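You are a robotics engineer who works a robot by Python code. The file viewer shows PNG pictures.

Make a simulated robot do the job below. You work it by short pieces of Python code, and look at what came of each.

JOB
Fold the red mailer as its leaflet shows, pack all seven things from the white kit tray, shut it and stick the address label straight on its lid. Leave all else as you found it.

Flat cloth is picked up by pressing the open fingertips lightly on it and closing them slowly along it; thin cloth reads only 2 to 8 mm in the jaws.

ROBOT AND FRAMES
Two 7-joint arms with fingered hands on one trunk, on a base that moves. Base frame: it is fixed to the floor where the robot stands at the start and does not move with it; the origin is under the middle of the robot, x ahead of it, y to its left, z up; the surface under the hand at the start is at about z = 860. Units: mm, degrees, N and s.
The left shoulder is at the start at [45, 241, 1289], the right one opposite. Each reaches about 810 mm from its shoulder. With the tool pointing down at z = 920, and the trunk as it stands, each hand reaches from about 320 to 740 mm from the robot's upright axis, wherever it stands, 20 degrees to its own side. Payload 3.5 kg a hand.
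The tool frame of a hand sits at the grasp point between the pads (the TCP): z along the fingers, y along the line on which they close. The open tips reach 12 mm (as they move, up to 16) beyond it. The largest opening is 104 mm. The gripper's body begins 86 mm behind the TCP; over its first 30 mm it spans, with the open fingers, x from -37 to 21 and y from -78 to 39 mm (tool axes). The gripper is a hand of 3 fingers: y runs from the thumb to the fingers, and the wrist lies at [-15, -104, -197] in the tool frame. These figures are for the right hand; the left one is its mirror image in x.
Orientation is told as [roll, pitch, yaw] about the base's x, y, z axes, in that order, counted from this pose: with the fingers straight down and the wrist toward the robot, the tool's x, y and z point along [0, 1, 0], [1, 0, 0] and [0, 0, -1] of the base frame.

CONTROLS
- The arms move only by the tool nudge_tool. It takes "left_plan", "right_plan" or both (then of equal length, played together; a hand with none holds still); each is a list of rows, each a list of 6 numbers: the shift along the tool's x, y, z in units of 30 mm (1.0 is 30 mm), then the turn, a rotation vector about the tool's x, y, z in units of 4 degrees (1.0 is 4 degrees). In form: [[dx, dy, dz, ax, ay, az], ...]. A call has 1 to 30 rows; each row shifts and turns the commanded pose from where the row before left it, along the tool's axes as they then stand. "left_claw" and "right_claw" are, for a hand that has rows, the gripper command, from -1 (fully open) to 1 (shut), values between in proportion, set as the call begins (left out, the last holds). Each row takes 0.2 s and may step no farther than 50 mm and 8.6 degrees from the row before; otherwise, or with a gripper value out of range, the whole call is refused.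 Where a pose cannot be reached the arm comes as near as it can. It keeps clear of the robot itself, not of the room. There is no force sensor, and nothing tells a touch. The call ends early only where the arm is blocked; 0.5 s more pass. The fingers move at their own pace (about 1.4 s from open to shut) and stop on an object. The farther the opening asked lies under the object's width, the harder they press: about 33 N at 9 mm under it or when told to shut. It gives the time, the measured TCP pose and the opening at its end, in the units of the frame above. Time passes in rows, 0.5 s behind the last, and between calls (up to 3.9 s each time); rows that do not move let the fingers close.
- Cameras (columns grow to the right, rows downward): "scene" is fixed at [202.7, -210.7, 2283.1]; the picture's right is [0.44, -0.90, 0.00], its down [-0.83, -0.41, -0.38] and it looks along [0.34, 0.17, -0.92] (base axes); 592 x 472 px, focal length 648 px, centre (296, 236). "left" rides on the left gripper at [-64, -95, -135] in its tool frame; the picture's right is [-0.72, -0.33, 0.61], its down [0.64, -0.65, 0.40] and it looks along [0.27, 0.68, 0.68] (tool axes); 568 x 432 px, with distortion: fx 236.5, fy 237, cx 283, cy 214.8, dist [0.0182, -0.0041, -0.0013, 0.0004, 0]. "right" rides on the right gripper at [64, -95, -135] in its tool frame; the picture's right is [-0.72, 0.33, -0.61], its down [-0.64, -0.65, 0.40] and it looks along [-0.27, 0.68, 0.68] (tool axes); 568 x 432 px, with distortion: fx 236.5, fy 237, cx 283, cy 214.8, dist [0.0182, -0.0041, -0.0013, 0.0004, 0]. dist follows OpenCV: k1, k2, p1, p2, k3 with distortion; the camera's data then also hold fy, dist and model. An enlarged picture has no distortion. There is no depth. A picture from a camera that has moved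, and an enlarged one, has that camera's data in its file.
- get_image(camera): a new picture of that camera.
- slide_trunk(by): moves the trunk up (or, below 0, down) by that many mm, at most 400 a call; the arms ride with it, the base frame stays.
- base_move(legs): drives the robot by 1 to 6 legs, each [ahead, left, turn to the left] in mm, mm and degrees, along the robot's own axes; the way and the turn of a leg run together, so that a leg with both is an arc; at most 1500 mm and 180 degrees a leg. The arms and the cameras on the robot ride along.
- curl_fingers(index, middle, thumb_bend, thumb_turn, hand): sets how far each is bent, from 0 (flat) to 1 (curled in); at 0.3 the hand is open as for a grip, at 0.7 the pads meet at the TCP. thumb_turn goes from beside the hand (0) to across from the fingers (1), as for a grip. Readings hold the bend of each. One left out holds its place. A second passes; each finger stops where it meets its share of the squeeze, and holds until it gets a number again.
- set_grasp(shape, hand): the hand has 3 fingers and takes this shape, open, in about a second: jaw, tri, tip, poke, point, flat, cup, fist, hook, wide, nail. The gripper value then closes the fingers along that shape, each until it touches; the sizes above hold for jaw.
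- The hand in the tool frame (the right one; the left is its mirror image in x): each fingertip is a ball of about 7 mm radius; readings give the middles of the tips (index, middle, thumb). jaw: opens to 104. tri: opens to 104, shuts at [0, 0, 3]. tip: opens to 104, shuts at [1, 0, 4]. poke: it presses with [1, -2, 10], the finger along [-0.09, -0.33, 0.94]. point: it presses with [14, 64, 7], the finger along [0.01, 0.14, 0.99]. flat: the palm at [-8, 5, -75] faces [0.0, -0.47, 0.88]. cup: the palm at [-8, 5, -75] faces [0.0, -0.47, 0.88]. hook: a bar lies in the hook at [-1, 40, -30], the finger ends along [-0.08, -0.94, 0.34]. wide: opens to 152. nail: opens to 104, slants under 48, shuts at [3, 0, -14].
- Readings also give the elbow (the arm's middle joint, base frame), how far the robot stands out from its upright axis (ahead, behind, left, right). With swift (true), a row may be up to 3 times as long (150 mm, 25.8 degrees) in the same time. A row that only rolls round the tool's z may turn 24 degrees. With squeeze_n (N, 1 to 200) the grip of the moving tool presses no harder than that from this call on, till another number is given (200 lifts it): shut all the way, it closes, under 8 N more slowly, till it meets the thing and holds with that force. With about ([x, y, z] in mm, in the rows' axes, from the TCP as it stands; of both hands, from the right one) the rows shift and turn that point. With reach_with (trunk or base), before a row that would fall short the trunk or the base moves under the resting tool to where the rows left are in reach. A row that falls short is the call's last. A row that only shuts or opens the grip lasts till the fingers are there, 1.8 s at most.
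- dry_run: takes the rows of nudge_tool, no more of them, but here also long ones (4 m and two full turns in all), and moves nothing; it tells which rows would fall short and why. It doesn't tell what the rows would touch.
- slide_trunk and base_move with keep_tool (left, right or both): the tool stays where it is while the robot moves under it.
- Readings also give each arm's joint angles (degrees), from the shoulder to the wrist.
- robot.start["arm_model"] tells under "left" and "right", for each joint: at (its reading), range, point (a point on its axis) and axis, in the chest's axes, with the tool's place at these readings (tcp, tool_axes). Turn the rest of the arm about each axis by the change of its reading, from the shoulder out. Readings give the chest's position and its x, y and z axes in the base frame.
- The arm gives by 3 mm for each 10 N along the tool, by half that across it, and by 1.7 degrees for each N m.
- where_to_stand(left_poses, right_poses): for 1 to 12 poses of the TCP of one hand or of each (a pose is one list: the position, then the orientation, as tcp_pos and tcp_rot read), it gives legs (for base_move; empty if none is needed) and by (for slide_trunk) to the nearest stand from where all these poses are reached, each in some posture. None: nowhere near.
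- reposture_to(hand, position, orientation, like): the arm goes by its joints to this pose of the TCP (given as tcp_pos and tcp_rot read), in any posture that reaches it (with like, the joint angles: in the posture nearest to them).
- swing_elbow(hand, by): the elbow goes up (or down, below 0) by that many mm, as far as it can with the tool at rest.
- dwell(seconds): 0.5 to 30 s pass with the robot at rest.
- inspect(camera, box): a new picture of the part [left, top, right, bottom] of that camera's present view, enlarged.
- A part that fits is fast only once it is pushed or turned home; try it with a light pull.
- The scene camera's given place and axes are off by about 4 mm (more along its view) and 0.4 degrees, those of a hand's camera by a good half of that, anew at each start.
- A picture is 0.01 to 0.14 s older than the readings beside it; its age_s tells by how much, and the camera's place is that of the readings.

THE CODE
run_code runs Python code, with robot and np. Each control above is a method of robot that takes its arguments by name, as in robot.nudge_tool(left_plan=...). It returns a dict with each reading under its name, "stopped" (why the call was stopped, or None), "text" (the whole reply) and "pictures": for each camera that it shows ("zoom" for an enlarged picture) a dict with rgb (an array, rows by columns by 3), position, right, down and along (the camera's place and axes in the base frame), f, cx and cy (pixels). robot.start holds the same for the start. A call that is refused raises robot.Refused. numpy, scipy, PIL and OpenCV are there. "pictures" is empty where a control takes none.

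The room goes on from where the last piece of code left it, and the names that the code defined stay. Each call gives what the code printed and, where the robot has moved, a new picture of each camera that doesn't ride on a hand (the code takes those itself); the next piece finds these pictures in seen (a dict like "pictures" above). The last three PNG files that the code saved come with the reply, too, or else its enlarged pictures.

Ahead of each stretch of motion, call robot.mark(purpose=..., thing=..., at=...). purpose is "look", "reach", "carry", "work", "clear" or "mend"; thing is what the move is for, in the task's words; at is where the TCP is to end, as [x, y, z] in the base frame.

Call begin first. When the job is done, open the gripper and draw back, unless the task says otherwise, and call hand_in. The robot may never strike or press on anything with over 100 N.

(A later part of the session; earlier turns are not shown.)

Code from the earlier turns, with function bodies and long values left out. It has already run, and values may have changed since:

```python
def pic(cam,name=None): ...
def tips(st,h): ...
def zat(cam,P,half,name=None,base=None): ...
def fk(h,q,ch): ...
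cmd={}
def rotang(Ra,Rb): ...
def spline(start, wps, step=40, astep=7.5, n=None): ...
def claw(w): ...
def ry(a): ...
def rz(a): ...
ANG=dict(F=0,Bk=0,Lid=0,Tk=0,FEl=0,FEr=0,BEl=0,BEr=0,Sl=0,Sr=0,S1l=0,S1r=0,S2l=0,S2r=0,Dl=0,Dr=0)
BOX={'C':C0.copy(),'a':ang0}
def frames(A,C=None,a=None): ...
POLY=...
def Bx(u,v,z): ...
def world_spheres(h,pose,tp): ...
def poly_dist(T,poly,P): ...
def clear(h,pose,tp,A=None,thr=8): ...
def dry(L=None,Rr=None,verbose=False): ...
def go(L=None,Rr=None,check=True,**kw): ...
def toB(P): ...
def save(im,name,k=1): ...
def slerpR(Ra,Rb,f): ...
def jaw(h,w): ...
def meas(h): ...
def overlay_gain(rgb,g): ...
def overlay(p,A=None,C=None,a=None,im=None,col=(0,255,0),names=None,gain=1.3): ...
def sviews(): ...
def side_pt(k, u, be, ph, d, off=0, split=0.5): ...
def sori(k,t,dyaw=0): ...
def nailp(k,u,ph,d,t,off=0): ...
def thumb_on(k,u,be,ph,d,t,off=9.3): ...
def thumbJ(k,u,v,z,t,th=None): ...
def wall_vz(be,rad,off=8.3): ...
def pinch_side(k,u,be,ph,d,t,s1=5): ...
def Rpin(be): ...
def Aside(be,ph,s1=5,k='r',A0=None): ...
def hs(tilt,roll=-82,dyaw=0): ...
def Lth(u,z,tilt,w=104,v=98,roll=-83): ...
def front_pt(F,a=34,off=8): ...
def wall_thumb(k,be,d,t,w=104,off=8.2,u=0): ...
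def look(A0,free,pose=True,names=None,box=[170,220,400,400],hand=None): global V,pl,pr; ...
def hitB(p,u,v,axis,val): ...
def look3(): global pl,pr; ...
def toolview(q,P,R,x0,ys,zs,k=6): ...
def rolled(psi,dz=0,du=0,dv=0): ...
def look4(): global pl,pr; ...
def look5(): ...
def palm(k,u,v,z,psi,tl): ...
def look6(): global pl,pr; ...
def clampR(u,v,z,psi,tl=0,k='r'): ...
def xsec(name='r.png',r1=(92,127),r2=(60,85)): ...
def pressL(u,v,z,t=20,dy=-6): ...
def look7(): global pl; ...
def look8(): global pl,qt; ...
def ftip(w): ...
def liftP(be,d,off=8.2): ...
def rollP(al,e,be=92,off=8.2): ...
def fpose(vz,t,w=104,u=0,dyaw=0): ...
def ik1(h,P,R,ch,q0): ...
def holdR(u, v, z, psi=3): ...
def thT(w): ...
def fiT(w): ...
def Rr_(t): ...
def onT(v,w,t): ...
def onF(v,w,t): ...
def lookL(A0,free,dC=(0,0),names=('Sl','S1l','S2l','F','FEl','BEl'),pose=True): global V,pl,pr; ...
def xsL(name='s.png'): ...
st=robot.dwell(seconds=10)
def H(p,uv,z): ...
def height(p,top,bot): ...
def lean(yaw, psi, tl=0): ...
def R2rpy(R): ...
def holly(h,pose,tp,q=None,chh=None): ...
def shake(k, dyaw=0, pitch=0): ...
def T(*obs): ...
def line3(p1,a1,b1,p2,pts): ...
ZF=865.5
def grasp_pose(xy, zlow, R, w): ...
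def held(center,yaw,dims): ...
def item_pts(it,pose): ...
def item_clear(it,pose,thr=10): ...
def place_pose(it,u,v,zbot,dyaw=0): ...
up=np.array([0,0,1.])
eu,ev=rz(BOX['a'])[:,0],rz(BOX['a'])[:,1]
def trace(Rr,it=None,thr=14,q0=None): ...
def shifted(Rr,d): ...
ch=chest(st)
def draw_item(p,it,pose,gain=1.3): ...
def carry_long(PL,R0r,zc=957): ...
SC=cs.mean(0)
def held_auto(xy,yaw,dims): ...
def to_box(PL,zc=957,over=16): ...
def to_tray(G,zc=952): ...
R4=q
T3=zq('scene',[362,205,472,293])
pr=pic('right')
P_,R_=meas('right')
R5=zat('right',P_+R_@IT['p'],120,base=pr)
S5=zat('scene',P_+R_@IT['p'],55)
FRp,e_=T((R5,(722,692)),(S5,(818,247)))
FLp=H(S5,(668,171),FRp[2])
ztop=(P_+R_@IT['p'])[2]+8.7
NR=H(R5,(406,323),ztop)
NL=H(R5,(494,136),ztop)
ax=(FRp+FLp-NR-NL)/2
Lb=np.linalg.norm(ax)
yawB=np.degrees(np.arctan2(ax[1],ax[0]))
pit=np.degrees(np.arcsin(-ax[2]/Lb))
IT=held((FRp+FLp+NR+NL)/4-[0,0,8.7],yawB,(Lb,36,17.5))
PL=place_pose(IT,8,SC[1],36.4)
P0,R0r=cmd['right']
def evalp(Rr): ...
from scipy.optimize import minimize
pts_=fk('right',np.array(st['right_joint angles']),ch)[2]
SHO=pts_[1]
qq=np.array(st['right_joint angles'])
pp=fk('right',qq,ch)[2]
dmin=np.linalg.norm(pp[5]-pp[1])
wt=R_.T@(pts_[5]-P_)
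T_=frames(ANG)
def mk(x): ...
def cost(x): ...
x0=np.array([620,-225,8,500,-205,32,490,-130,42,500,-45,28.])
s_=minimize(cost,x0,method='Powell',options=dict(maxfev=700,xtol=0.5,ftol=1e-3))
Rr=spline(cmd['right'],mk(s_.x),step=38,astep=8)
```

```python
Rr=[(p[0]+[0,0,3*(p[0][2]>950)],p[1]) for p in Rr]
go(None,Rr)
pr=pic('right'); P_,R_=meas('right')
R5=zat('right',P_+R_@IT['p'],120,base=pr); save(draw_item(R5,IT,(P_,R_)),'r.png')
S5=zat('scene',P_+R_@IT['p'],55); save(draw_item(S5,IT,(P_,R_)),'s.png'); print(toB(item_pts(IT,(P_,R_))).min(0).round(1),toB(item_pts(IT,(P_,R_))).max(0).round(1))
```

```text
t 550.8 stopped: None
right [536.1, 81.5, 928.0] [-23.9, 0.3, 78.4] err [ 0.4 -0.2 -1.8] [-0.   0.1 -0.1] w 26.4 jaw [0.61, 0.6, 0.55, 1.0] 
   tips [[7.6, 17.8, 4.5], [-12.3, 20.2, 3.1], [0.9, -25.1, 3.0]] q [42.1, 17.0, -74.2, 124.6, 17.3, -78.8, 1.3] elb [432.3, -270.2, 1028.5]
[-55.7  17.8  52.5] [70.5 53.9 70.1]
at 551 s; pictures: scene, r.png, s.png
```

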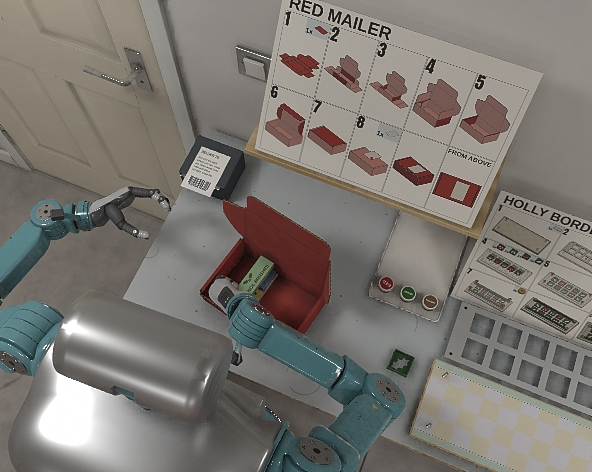

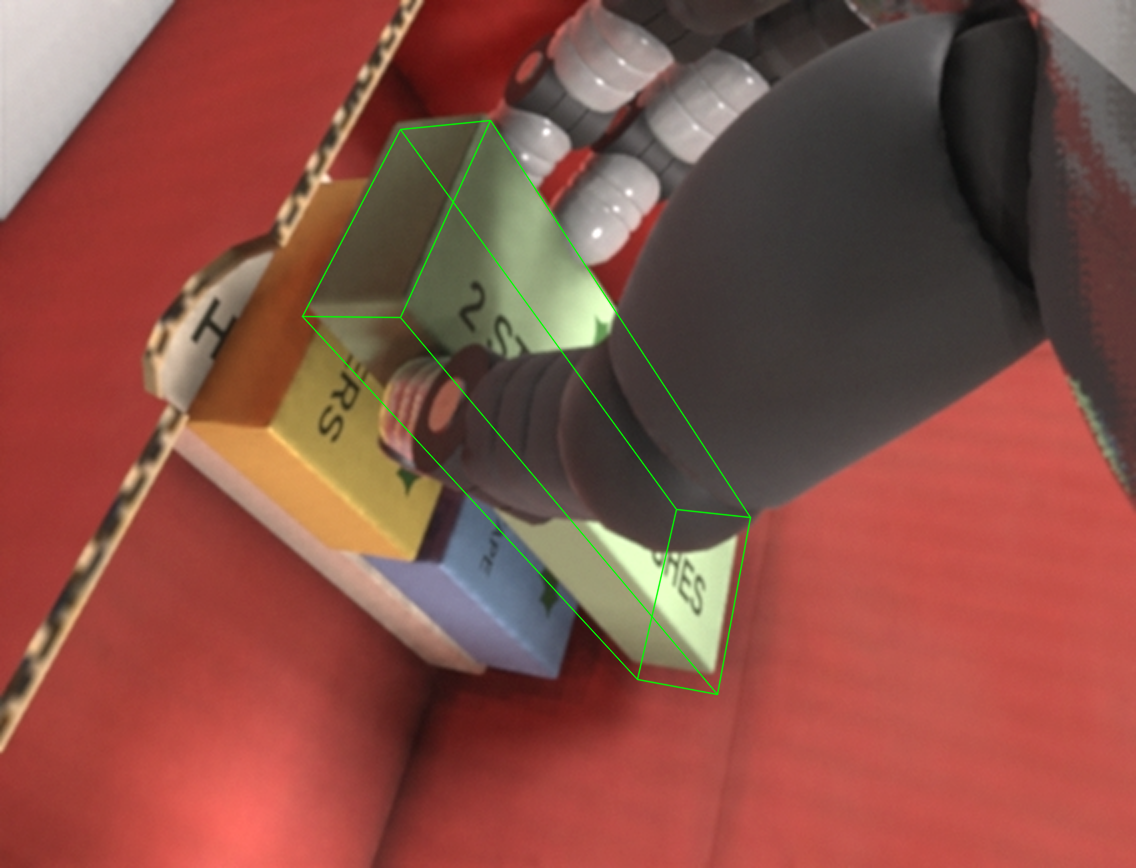

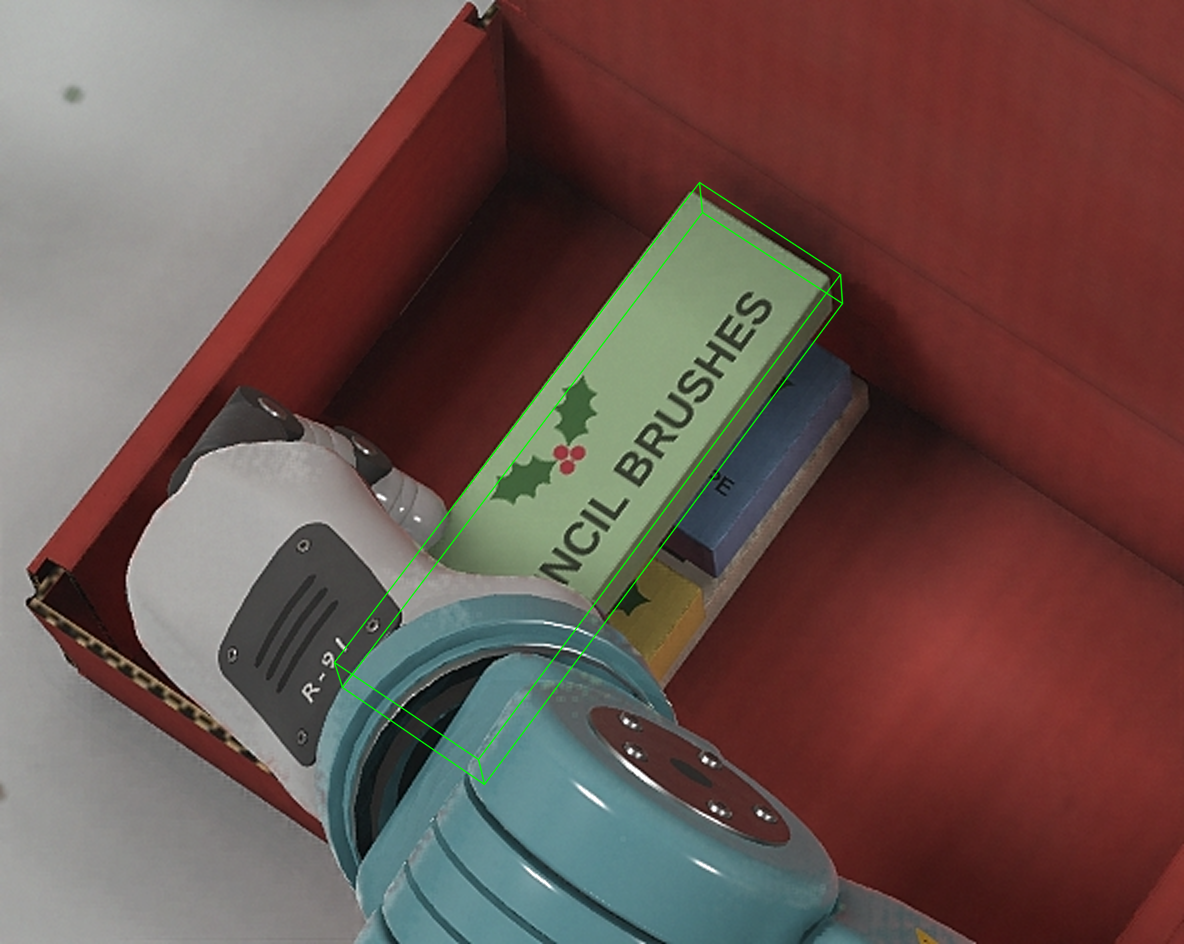

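```python
P,R=cmd['right']
go(None,[(P+eu*1.5-up*9,R),(P+eu*2.5-up*14.5,R),(P+eu*2.5-up*16.8,R)]); print(toB(item_pts(IT,meas('right'))).min(0).round(1))
POT={'red':(718.9,-195.8),'green':(719.4,-248.9),'brown':(722.9,-301.1)}
for u,psi in ((38,18),(38,22),(1,10),(1,14),(-36,4),(-36,8)):
    Rp_=lean(BOX['a']+90,psi); g=grasp_pose(Bx(u,-38,0)[:2],871.5,Rp_,34); print(u,psi,clear('right',g,jaw('right',46),thr=10))
for n,xy in POT.items():
    for yaw in (60,70):
        Rp_=lean(yaw,12); g=grasp_pose(xy,875,Rp_,46); T_2=g[0]+np.array(jaw('right',46))@Rp_.T
        print(n,yaw,[round(min(np.linalg.norm(t[:2]-np.array(o)) for t in T_2)-17.2-8,1) for k,o in POT.items() if k!=n],holly('right',g,jaw('right',46)))
```

```text
t 551.5 stopped: None
right [538.5, 82.2, 914.4] [-24.1, 0.1, 78.5] err [0.3 0.9 1.4] [ 0.1 -0.2  0. ] w 26.7 jaw [0.61, 0.61, 0.55, 1.0] 
   tips [[7.6, 17.8, 4.5], [-12.3, 20.2, 3.1], [0.9, -25.1, 3.0]] q [41.0, 17.8, -74.8, 122.6, 16.1, -75.7, 0.7] elb [424.3, -277.3, 1024.1]
[-53.4  18.9  38.9]
38 18 base-tipI:2.9 base-tipM:8.2 base-tipT:5.7 Dr-wrist:4.7 S1r-thumb:4.8 S2r-thumb:4.8 table-tipI:4.5 table-tipM:9.8 table-tipT:7.3
38 22 base-tipI:2.9 base-tipM:9.3 base-tipT:6.1 S1r-thumb:4.4 S2r-thumb:4.4 table-tipI:4.5 table-tipT:7.7
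1 10 base-tipI:2.9 base-tipM:5.9 base-tipT:4.9 S1r-thumb:5.4 S2r-thumb:5.4 table-tipI:4.5 table-tipM:7.5 table-tipT:6.5
1 14 base-tipI:2.9 base-tipM:7.0 base-tipT:5.3 S1r-thumb:5.2 S2r-thumb:5.2 table-tipI:4.5 table-tipM:8.6 table-tipT:6.9
-36 4 base-tipI:2.9 base-tipM:4.1 base-tipT:4.3 S1r-thumb:5.6 S2r-thumb:5.6 table-tipI:4.5 table-tipM:5.7 table-tipT:5.9
-36 8 base-tipI:2.9 base-tipM:5.3 base-tipT:4.7 S1r-thumb:5.5 S2r-thumb:5.5 table-tipI:4.5 table-tipM:6.9 table-tipT:6.3
red 60 [np.float64(7.4), np.float64(57.5)] (121, 'thumb')
red 70 [np.float64(3.0), np.float64(54.0)] (114, 'thumb')
green 60 [np.float64(0.1), np.float64(8.3)] (77, 'tipT')
green 70 [np.float64(-2.4), np.float64(3.7)] (72, 'tipT')
brown 60 [np.float64(51.6), np.float64(0.5)] (45, 'tipT')
brown 70 [np.float64(49.8), np.float64(-2.6)] (41, 'tipT')
at 552 s; pictures: scene
```

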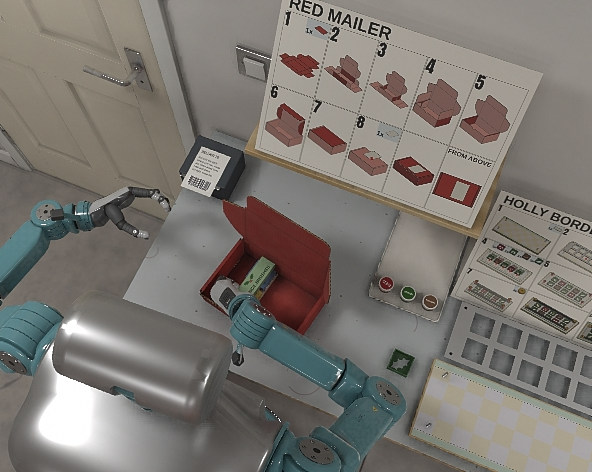

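```python
def pot_pose(n,yaw,psi,zl): return grasp_pose(POT[n],zl,lean(yaw,psi),34)
G=pot_pose('red',55,19,877); P,R=cmd['right']
wp=[(P+up*28,R),(Bx(-18,-15,94),slerpR(R,G[1],0.15)),(np.array([560,-165,952.]),slerpR(R,G[1],0.5)),(G[0]+[-50,5,48],G[1]),(G[0]+[-4,2,17],G[1])]
Rr=[cmd['right']]+spline(cmd['right'],wp,step=42)
print([c for c in [clear('right',p,jaw('right',46),thr=10) for p in Rr[2:]] if c])
robot.mark(purpose='reach',thing='red paint pot',at=[float(x) for x in G[0].round()])
go(None,Rr,rc=claw(45)); print(tips(st,'right').round(1))
pr=pic('right'); q=zat('right',np.r_[POT['red'],880],90,base=pr); save(np.clip(q['rgb']*1.3,0,255).astype(np.uint8),'r.png',2); R4=q
SB=zat('scene',Bx(0,0,30),75); save(overlay(SB,ANG,gain=1.3),'s.png',2)
```

```text
['Dr-finger:9.1', 'Dr-finger:-5.0', 'Dr-finger:5.7']
t 555.5 stopped: None
right [711.8, -191.7, 899.8] [-18.8, -0.1, 55.2] err [-1.   0.6  0.1] [0.2 0.1 0.2] w 44.4 jaw [0.52, 0.53, 0.53, 1.0] 
   tips [[5.0, 30.2, 3.8], [-10.9, 28.9, 3.3], [0.9, -31.4, 2.7]] q [44.4, 50.1, -55.1, 103.9, 48.9, -50.0, -13.6] elb [396.9, -428.1, 1105.3]
[[ 726.2 -164.9  894.6]
 [ 737.6 -174.5  900.2]
 [ 693.9 -217.5  896.9]]
at 555 s; pictures: scene, r.png, s.png
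```

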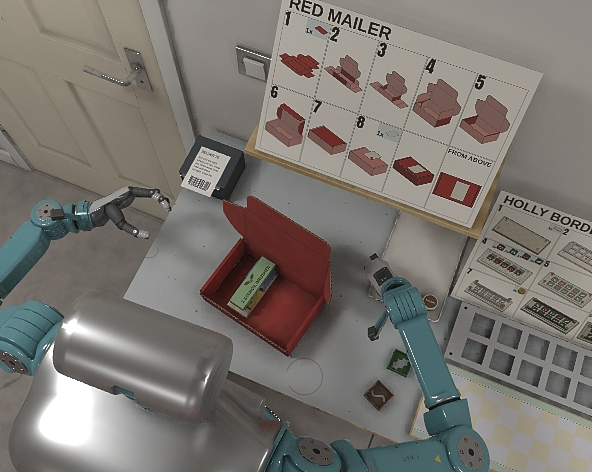

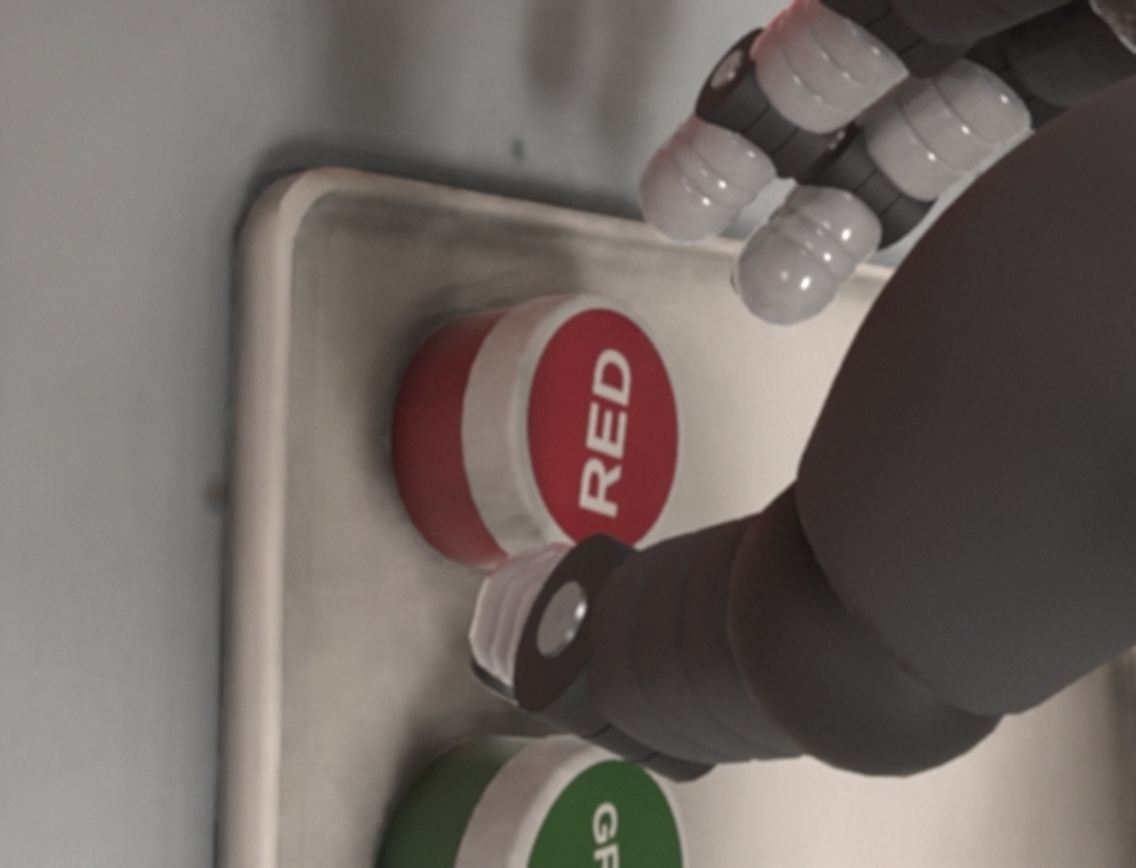

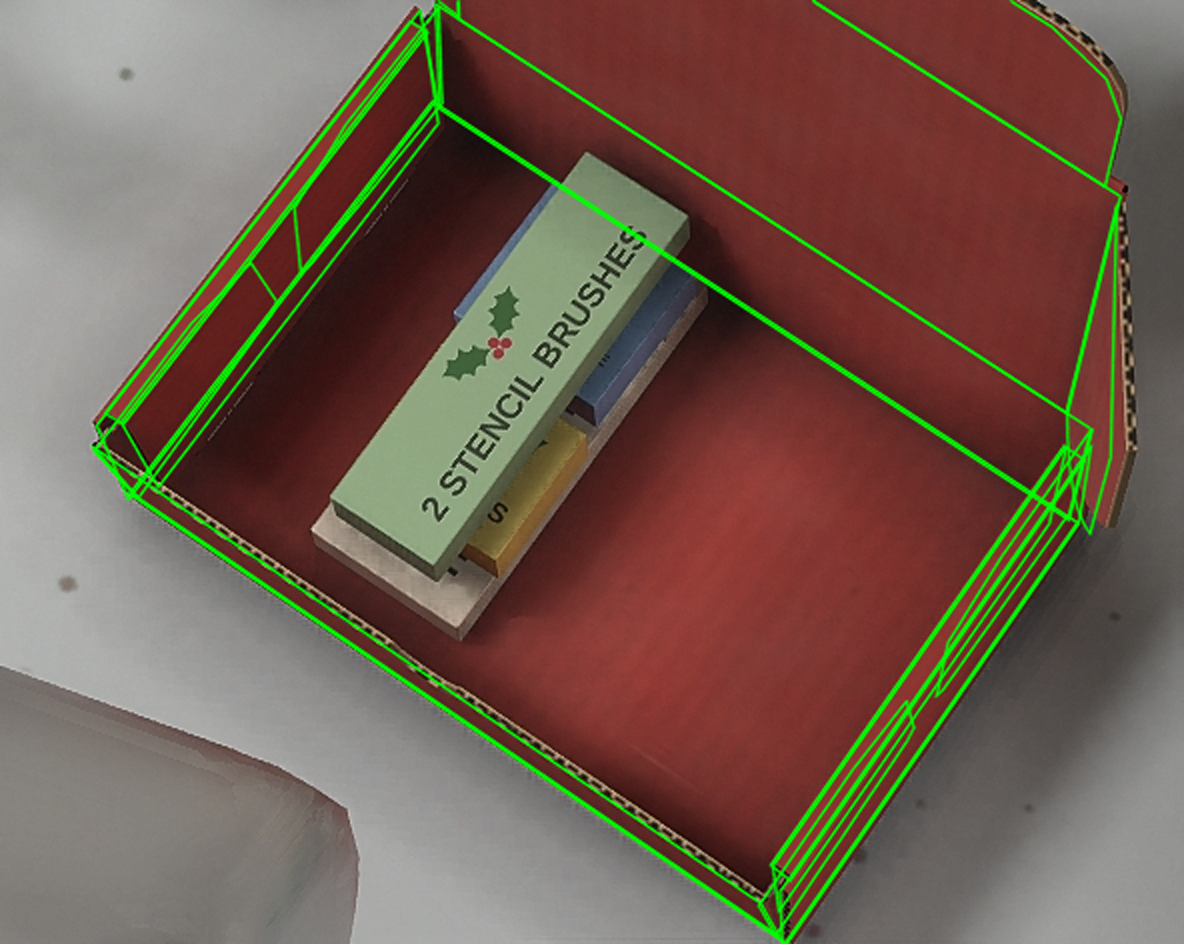

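```python
ANG.update(Dr=52)
def safe(Rr,tp,it=None,thr=6,names=('Dr','Lid','Tk')):
    T_=frames(ANG); m=99
    for p in Rr:
        P,rr,n=world_spheres('right',p,tp); m=min([m]+[(poly_dist(T_[k],POLY[k],P)-rr).min() for k in names])
        if it: m=min([m]+list(item_clear(it,p,30).get(k,99) for k in names+('S1r','Sr')))
    return round(float(m),1)
def grip_pot(n,G):
    e=np.array(st['right_tcp_pos'])-cmd['right'][0]; e[2]=0
    go(None,[(G[0]-e+[-1,0.5,5],G[1]),(G[0]-e,G[1])],quiet=True)
    go(None,[cmd['right']],rc=1,squeeze_n=12); tp_=tips(st,'right'); print(tp_.round(1))
    assert 22<st['right_grip_width']<38
    from scipy.optimize import least_squares as ls
    c=ls(lambda c:np.linalg.norm(tp_[:,:2]-c[:2],axis=1)-c[2],np.r_[POT[n],22]).x; print('pot at',c.round(1))
    return held(np.r_[c[:2],ZF+10.5],R2rpy(G[1])[2]-90,(34,34,21))
def to_box(PL,zc=959,over=16):
    P,R=cmd['right']; b=toB(PL[0])
    wp=[(P+[-2,0,28],R),(np.array([640,(P[1]-200)/2,946.]),slerpR(R,PL[1],0.3)),(np.array([556,-182,zc]),slerpR(R,PL[1],0.7)),(Bx(min(b[0]+8,-2),-115,zc-860),PL[1]),(np.r_[PL[0][:2],zc-22]-eu*(4 if b[0]>0 else -2)+ev*3,PL[1]),(PL[0]+up*over+ev,PL[1])]
    return [(P+up*8,R)]+spline((P+up*8,R),wp,step=42)+[(PL[0]+up*5,PL[1]),PL]
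IT=grip_pot('red',G); PL=place_pose(IT,37,-42,2.0)
Rr=to_box(PL); print(safe(Rr,st['right_fingertips'],IT)); trace(Rr,IT,thr=10); print(dry(None,Rr))
```

```text
t 557.5 stopped: None
right [717.9, -195.1, 881.8] [-18.8, -0.2, 55.2] err [ 0.1 -0.1 -0.9] [0.3 0.  0.2] w 26.1 jaw [0.6, 0.61, 0.58, 1.0] 
   tips [[6.7, 18.4, 5.3], [-10.5, 18.3, 3.7], [0.2, -24.0, 3.0]] q [43.5, 49.0, -55.7, 100.5, 48.7, -47.4, -15.4] elb [394.0, -422.5, 1102.0]
[[ 724.6 -177.3  874.7]
 [ 737.5 -186.4  881.7]
 [ 704.8 -215.2  878.8]]
pot at [ 719.2 -198.6   22. ]
9.5
[ 718. -195.  891.] [ 185. -207.   31.] q2 49 q4 102 {}  T-tipI:14.0 H 128
[ 707. -195.  922.] [ 175. -209.   62.] q2 53 q4 107 {}   H 138
[ 668. -197.  939.] [ 136. -217.   79.] q2 59 q4 117 {}   H 163
[ 627. -197.  949.] [  95. -223.   89.] q2 66 q4 125 {}   H 193
[ 581. -191.  956.] [  48. -224.   96.] q2 73 q4 134 {}   H 232
[ 555. -181.  959.] [  22. -217.   99.] q2 75 q4 138 {}   H 256
[ 550. -150.  959.] [  12. -187.   99.] q2 69 q4 139 {}   H 276
[ 547. -103.  959.] [   2. -141.   99.] q2 58 q4 139 {}   H 306
[549. -63. 958.] [  -1. -101.   98.] q2 49 q4 137 {'S1r': 9.5, 'S2r': 9.5}   H 333
[573. -21. 950.] [ 16. -57.  90.] q2 39 q4 130 {}   H 330
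[590.  -4. 935.] [ 30. -37.  75.] q2 35 q4 123 {}   H 318
[593.  -6. 894.] [ 34. -39.  34.] q2 35 q4 118 {}   H 311
[593.  -7. 883.] [ 34. -40.  23.] q2 35 q4 117 {'base': 5.1} base-tipI:7.6 S1r-thumb:7.6 S2r-thumb:7.6  H 309
[593.  -7. 878.] [ 34. -40.  18.] q2 35 q4 117 {'base': 0.1} base-tipI:2.6 base-tipT:6.7 S1r-thumb:5.3 S2r-thumb:5.3 table-tipI:4.2  H 309
True
at 557 s; pictures: scene
```

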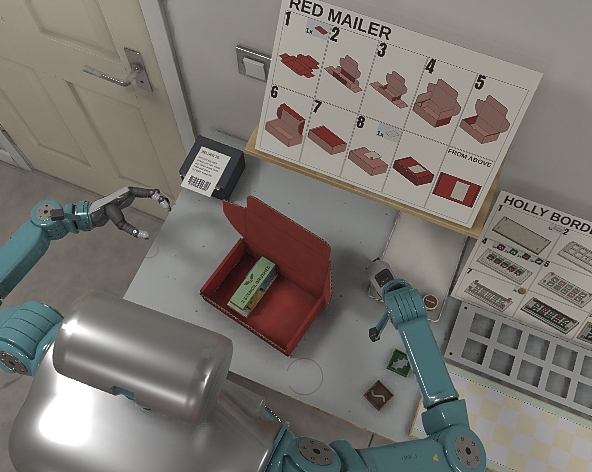

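```python
def put(n,PL,IT):
    PL=(PL[0]+[-0.5,0,1.0],PL[1]); Rr=to_box(PL); m=safe(Rr,st['right_fingertips'],IT); assert m>6,m
    robot.mark(purpose='carry',thing=n+' paint pot',at=[float(x) for x in PL[0].round()])
    go(None,Rr); b=toB(item_pts(IT,meas('right'))); print('item',b.mean(0).round(1),'bottom',b[:,2].min().round(1))
    q=zat('right',meas('right')[0],90); save(np.clip(q['rgb']*1.4,0,255).astype(np.uint8),'p.png',1.5)
def to_pot(n,G):
    P,R=cmd['right']; b=toB(P)
    wp=[(P+up*48,R),(Bx(min(b[0],8)-6,-66,93),R),(np.array([548,-178,952.]),slerpR(R,G[1],0.35)),(np.array([G[0][0]-65,G[0][1]+(-200-G[0][1])*0.2,932.]),G[1]),(G[0]+[-4,1,17],G[1])]
    Rr=[cmd['right']]+spline(cmd['right'],wp,step=42); m=safe(Rr,jaw('right',46)); print('clear',m); assert m>6,m
    print([c for c in [clear('right',p,jaw('right',46),thr=2) for p in Rr[2:]] if c])
    robot.mark(purpose='reach',thing=n+' paint pot',at=[float(x) for x in G[0].round()])
    go(None,Rr,rc=claw(44)); print(tips(st,'right').round(1))
    q=zat('right',np.r_[POT[n],880],90); save(np.clip(q['rgb']*1.3,0,255).astype(np.uint8),'r.png',1.5)
    global SB
    SB=zat('scene',Bx(0,0,30),75); save(overlay(SB,ANG,gain=1.3),'s.png',2)
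put('red',PL,IT)
assert abs(st['right_tcp_pos'][2]-cmd['right'][0][2])<3.5
G=pot_pose('green',60,11,876); to_pot('green',G)
```

```text
t 560.6 stopped: None
right [593.6, -7.5, 879.4] [-18.7, -0.2, 81.7] err [ 1.3 -0.2  0.1] [ 0.   0.1 -0.2] w 26.0 jaw [0.61, 0.62, 0.58, 1.0] 
   tips [[6.2, 18.3, 4.4], [-11.6, 17.2, 3.7], [-1.0, -23.6, 3.3]] q [41.5, 34.4, -66.6, 116.5, 38.4, -57.4, -16.1] elb [411.2, -358.0, 1054.6]
item [ 37.8 -42.1  13.6] bottom 3.1
clear 12.5
[]
t 564.8 stopped: None
right [715.3, -246.8, 897.2] [-10.9, 0.1, 60.1] err [ 1.8  0.  -0.9] [-0.   0.1  0.1] w 42.9 jaw [0.53, 0.53, 0.53, 1.0] 
   tips [[5.8, 29.1, 3.9], [-11.1, 28.7, 4.3], [-0.7, -29.1, 3.0]] q [47.8, 55.0, -54.8, 92.2, 77.5, -48.7, -38.7] elb [389.7, -446.5, 1126.7]
[[ 725.5 -219.1  892.2]
 [ 739.8 -227.8  895. ]
 [ 701.9 -272.7  894.4]]
at 565 s; pictures: scene, p.png, r.png, s.png
```

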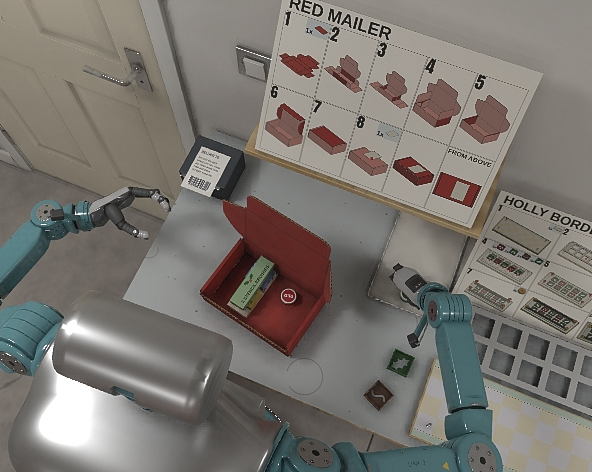

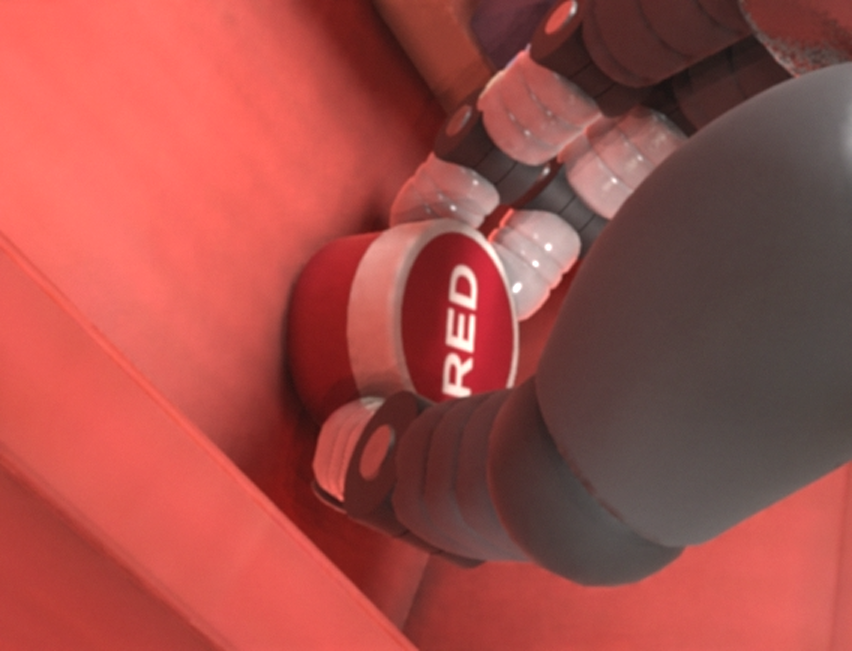

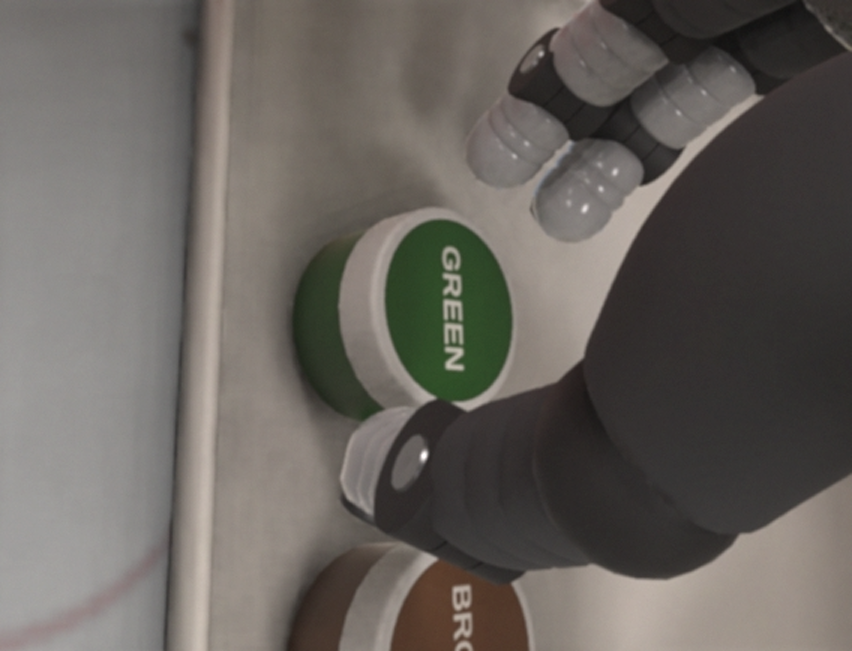

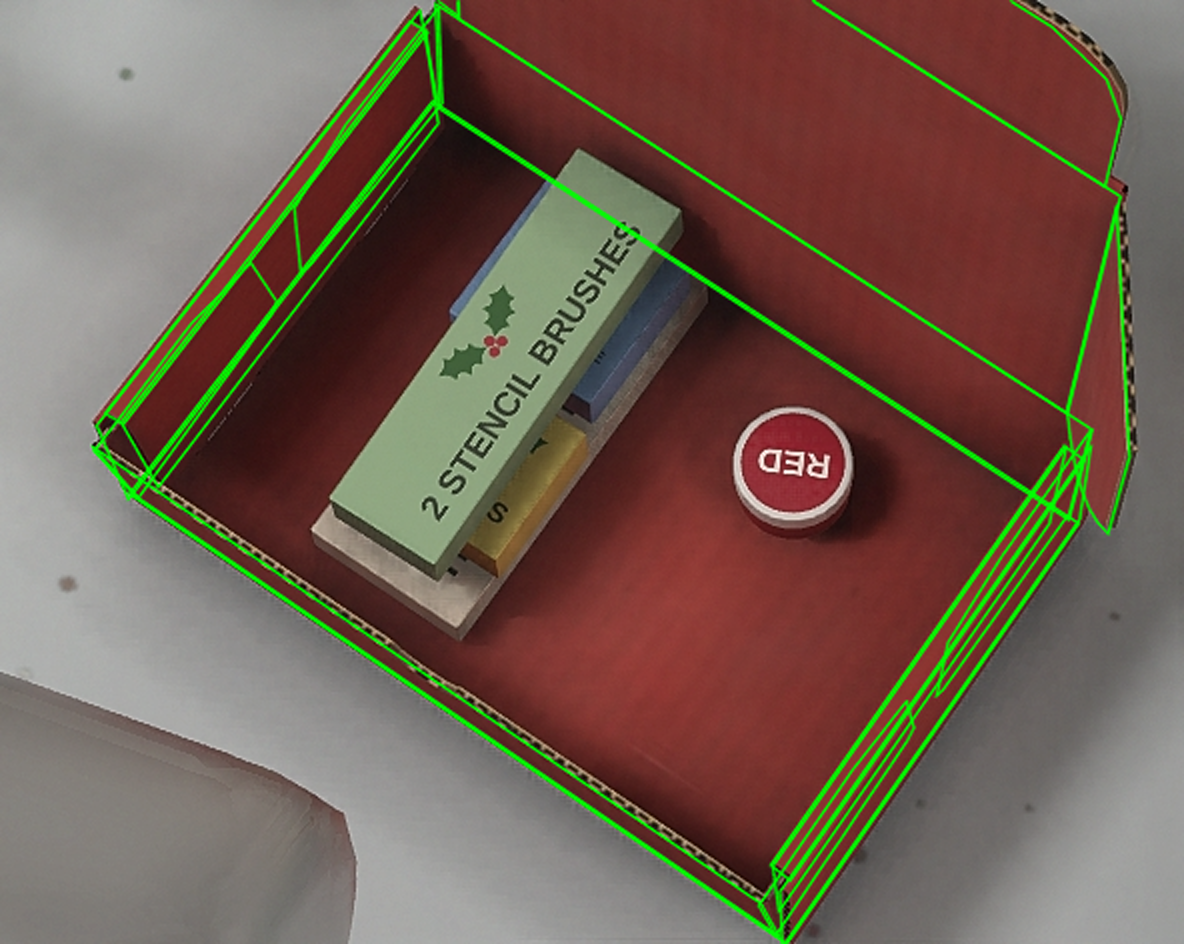

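```python
cr=toB(H(SB,(793,463),883.5)); print(cr.round(1))
IT=grip_pot('green',G); PL=place_pose(IT,cr[0]-38.5,-47,2.0)
put('green',PL,IT)
assert abs(st['right_tcp_pos'][2]-cmd['right'][0][2])<3.5
G=pot_pose('brown',72,6,876.5); to_pot('brown',G)
```

```text
[ 36.8 -41.7  23.5]
t 566.8 stopped: None
right [717.9, -249.8, 880.0] [-11.0, 0.1, 60.1] err [ 2.1 -1.9 -1.1] [-0.1  0.   0.1] w 26.9 jaw [0.6, 0.6, 0.58, 1.0] 
   tips [[6.2, 19.6, 5.2], [-10.1, 20.2, 4.4], [0.3, -22.4, 3.3]] q [46.7, 53.5, -55.1, 89.5, 77.5, -47.1, -40.9] elb [391.7, -437.8, 1122.8]
[[ 723.2 -230.3  873.7]
 [ 737.3 -237.7  877.6]
 [ 707.  -269.4  876.7]]
pot at [ 720.7 -252.2   22. ]
Traceback (most recent call last):
  File "code208", line 4, in <module>
    put('green',PL,IT)
    ~~~^^^^^^^^^^^^^^^
  File "code207", line 3, in put
    PL=(PL[0]+[-0.5,0,1.0],PL[1]); Rr=to_box(PL); m=safe(Rr,st['right_fingertips'],IT); assert m>6,m
                                                                                               ^^^
AssertionError: 4.1
at 567 s; pictures: scene
```

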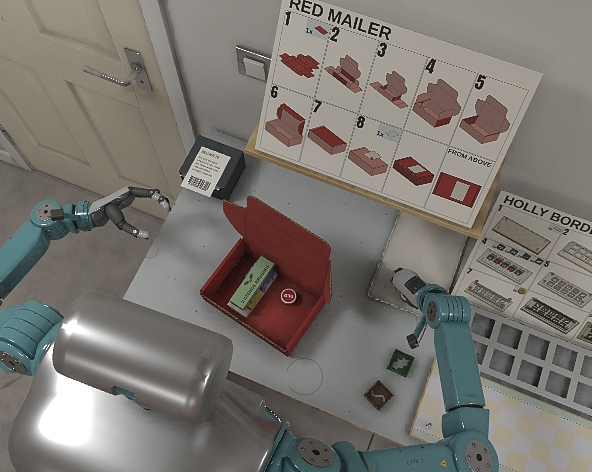

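```python
def to_box(PL,zc=960,over=16):
    P,R=cmd['right']; b=toB(PL[0])
    wp=[(P+[-2,0,28],R),(np.array([636,(P[1]-205)/2,946.]),slerpR(R,PL[1],0.3)),(np.array([545,-186,zc]),slerpR(R,PL[1],0.7)),(Bx(min(b[0]+10,-12),-118,zc-860),PL[1]),(np.r_[PL[0][:2],zc-20]+ev*2,PL[1]),(PL[0]+up*over+ev*0.5,PL[1])]
    return [(P+up*8,R)]+spline((P+up*8,R),wp,step=42)+[(PL[0]+up*5,PL[1]),PL]
def to_pot(n,G):
    P,R=cmd['right']; b=toB(P)
    wp=[(P+up*48,R),(Bx(min(b[0],0)-8,-70,93),R),(np.array([538,-182,952.]),slerpR(R,G[1],0.35)),(np.array([G[0][0]-65,G[0][1]+(-200-G[0][1])*0.2,932.]),G[1]),(G[0]+[-4,1,17],G[1])]
    Rr=[cmd['right']]+spline(cmd['right'],wp,step=42); m=safe(Rr,jaw('right',46)); print('clear',m); assert m>6,m
    robot.mark(purpose='reach',thing=n+' paint pot',at=[float(x) for x in G[0].round()])
    go(None,Rr,rc=claw(42)); print(tips(st,'right').round(1))
    q=zat('right',np.r_[POT[n],880],90); save(np.clip(q['rgb']*1.3,0,255).astype(np.uint8),'r.png',1.5)
    global SB
    SB=zat('scene',Bx(0,0,30),75); save(overlay(SB,ANG,gain=1.3),'s.png',2)
e=np.array(st['right_tcp_pos'])-cmd['right'][0]
put('green',(PL[0]+[-1,1,0],PL[1]),IT)
assert abs(st['right_tcp_pos'][2]-cmd['right'][0][2])<3.5
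G=pot_pose('brown',72,6,876.5); to_pot('brown',G)
```

```text
t 570.3 stopped: None
right [551.4, -5.9, 877.3] [-11.1, -0.1, 81.9] err [-0.1  1.1 -0.2] [ 0.2 -0.1  0.1] w 27.2 jaw [0.61, 0.62, 0.58, 1.0] 
   tips [[6.2, 18.4, 3.3], [-11.0, 18.5, 3.0], [0.3, -22.4, 3.3]] q [40.9, 35.9, -67.8, 119.8, 43.5, -59.5, -12.7] elb [411.3, -365.8, 1054.0]
item [ -3.6 -45.1  13.3] bottom 2.7
clear 22.5
t 574.3 stopped: None
right [716.8, -299.5, 898.7] [-5.9, 0.0, 72.2] err [-0.3  0.   0.6] [0.  0.1 0.2] w 43.2 jaw [0.53, 0.55, 0.53, 1.0] 
   tips [[6.4, 29.2, 4.0], [-10.6, 27.2, 3.4], [-0.7, -28.9, 3.1]] q [51.9, 53.0, -52.1, 73.9, 98.1, -62.4, -69.8] elb [404.4, -438.4, 1134.0]
[[ 720.1 -269.9  894.1]
 [ 735.5 -276.9  896.4]
 [ 708.9 -327.3  895.7]]
at 574 s; pictures: scene, p.png, r.png, s.png
```

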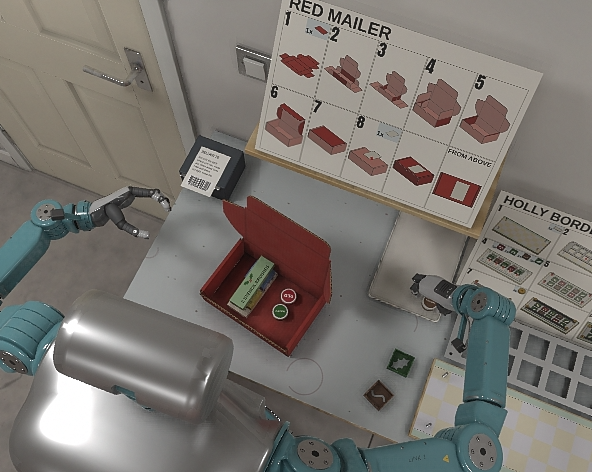

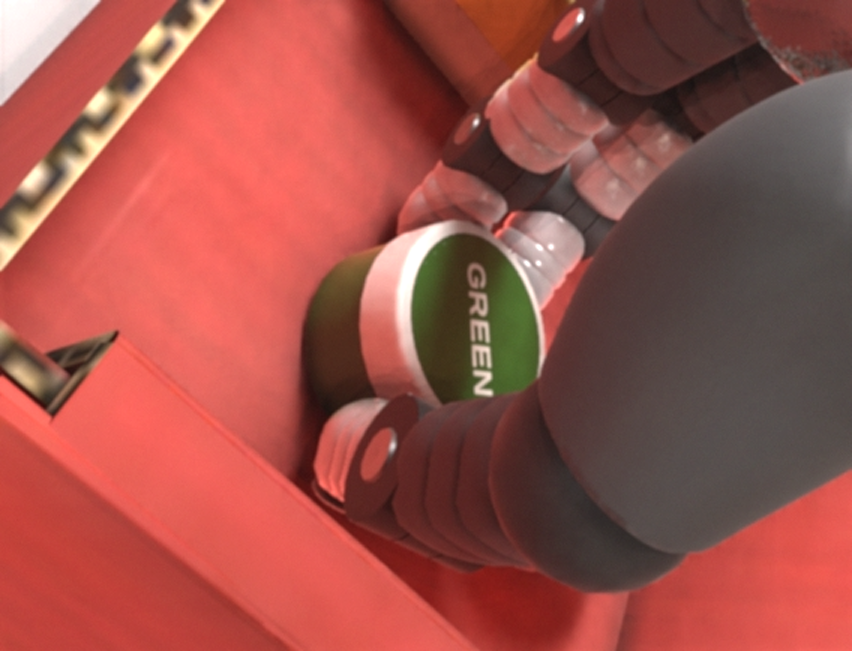

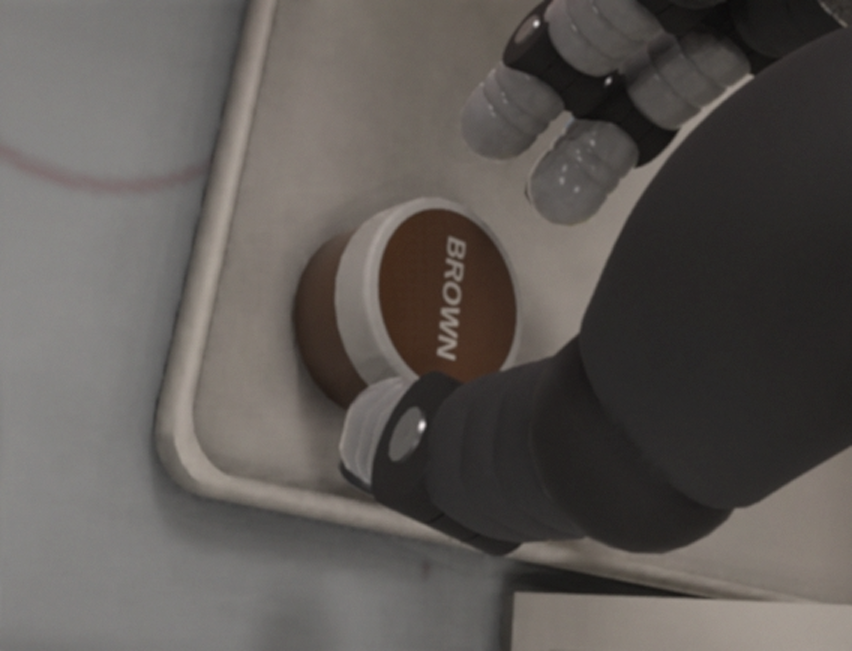

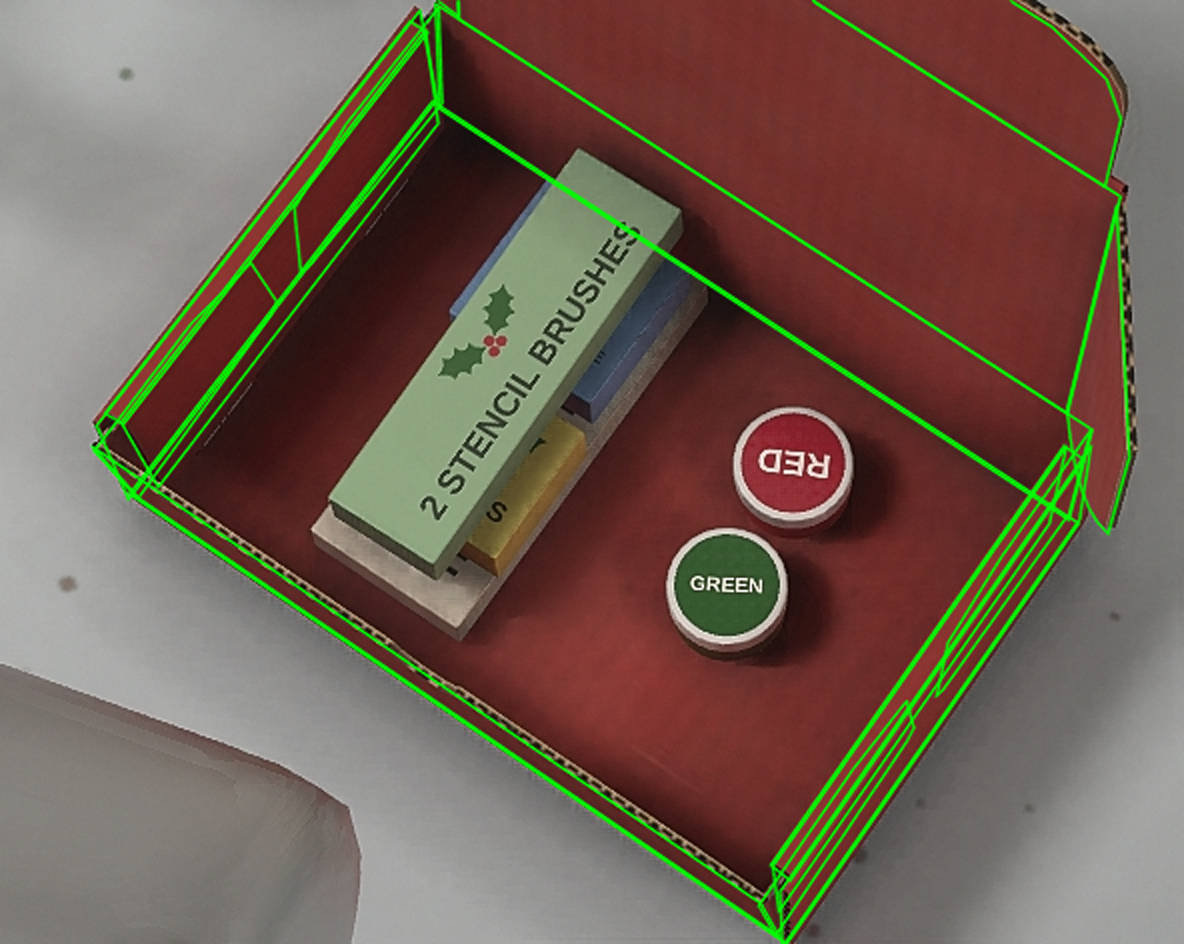

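```python
cg=toB(H(SB,(727,585),883.5)); print(cg.round(1))
IT=grip_pot('brown',G); PL=place_pose(IT,cg[0]-37.2,-47,2.0)
put('brown',(PL[0]+[0.3,0,0],PL[1]),IT)
print(POLY['Dl'],POLY['Tk'],POLY['Lid'],POLY['F'])
```

```text
[ -3.5 -46.8  23.5]
t 576.5 stopped: None
right [723.1, -300.8, 879.5] [-6.3, 0.1, 72.1] err [ 1.6 -0.2 -1.6] [-0.2 -0.3  0.1] w 28.1 jaw [0.59, 0.6, 0.6, 1.0] 
   tips [[5.1, 22.1, 4.2], [-11.8, 19.4, 2.9], [0.7, -21.2, 3.4]] q [51.2, 51.0, -52.1, 70.2, 97.9, -61.6, -72.6] elb [409.8, -428.8, 1123.7]
[[ 725.5 -278.4  874.7]
 [ 740.5 -286.   877.9]
 [ 716.3 -320.9  876.1]]
pot at [ 723.8 -300.2   22. ]
t 579.8 stopped: None
right [517.7, -2.2, 877.2] [-6.3, 0.1, 81.7] err [0.6 2.  0.2] [-0.   0.  -0.1] w 27.4 jaw [0.59, 0.61, 0.6, 1.0] 
   tips [[5.5, 21.4, 4.2], [-11.8, 19.4, 2.9], [0.7, -21.2, 3.4]] q [40.6, 37.0, -70.0, 123.4, 44.7, -60.7, -7.9] elb [407.0, -372.4, 1056.7]
item [-40.6 -45.   13.7] bottom 3.2
[(145.5, 104.7), (147, 114), (152, 124), (161, 134.5), (173, 144.5), (189, 155), (207, 165), (261, 165), (281.5, 104.7)] [(288.3, -100), (328, -100), (343, -94), (351.7, -77), (351.7, 77), (343, 94), (328, 100), (288.3, 100)] [(143.7, -104.7), (288.3, -104.7), (288.3, 104.7), (143.7, 104.7)] [(-143, -113), (-74.3, -113), (-74.3, 113), (-143, 113)]
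at 580 s; pictures: scene, p.png
```

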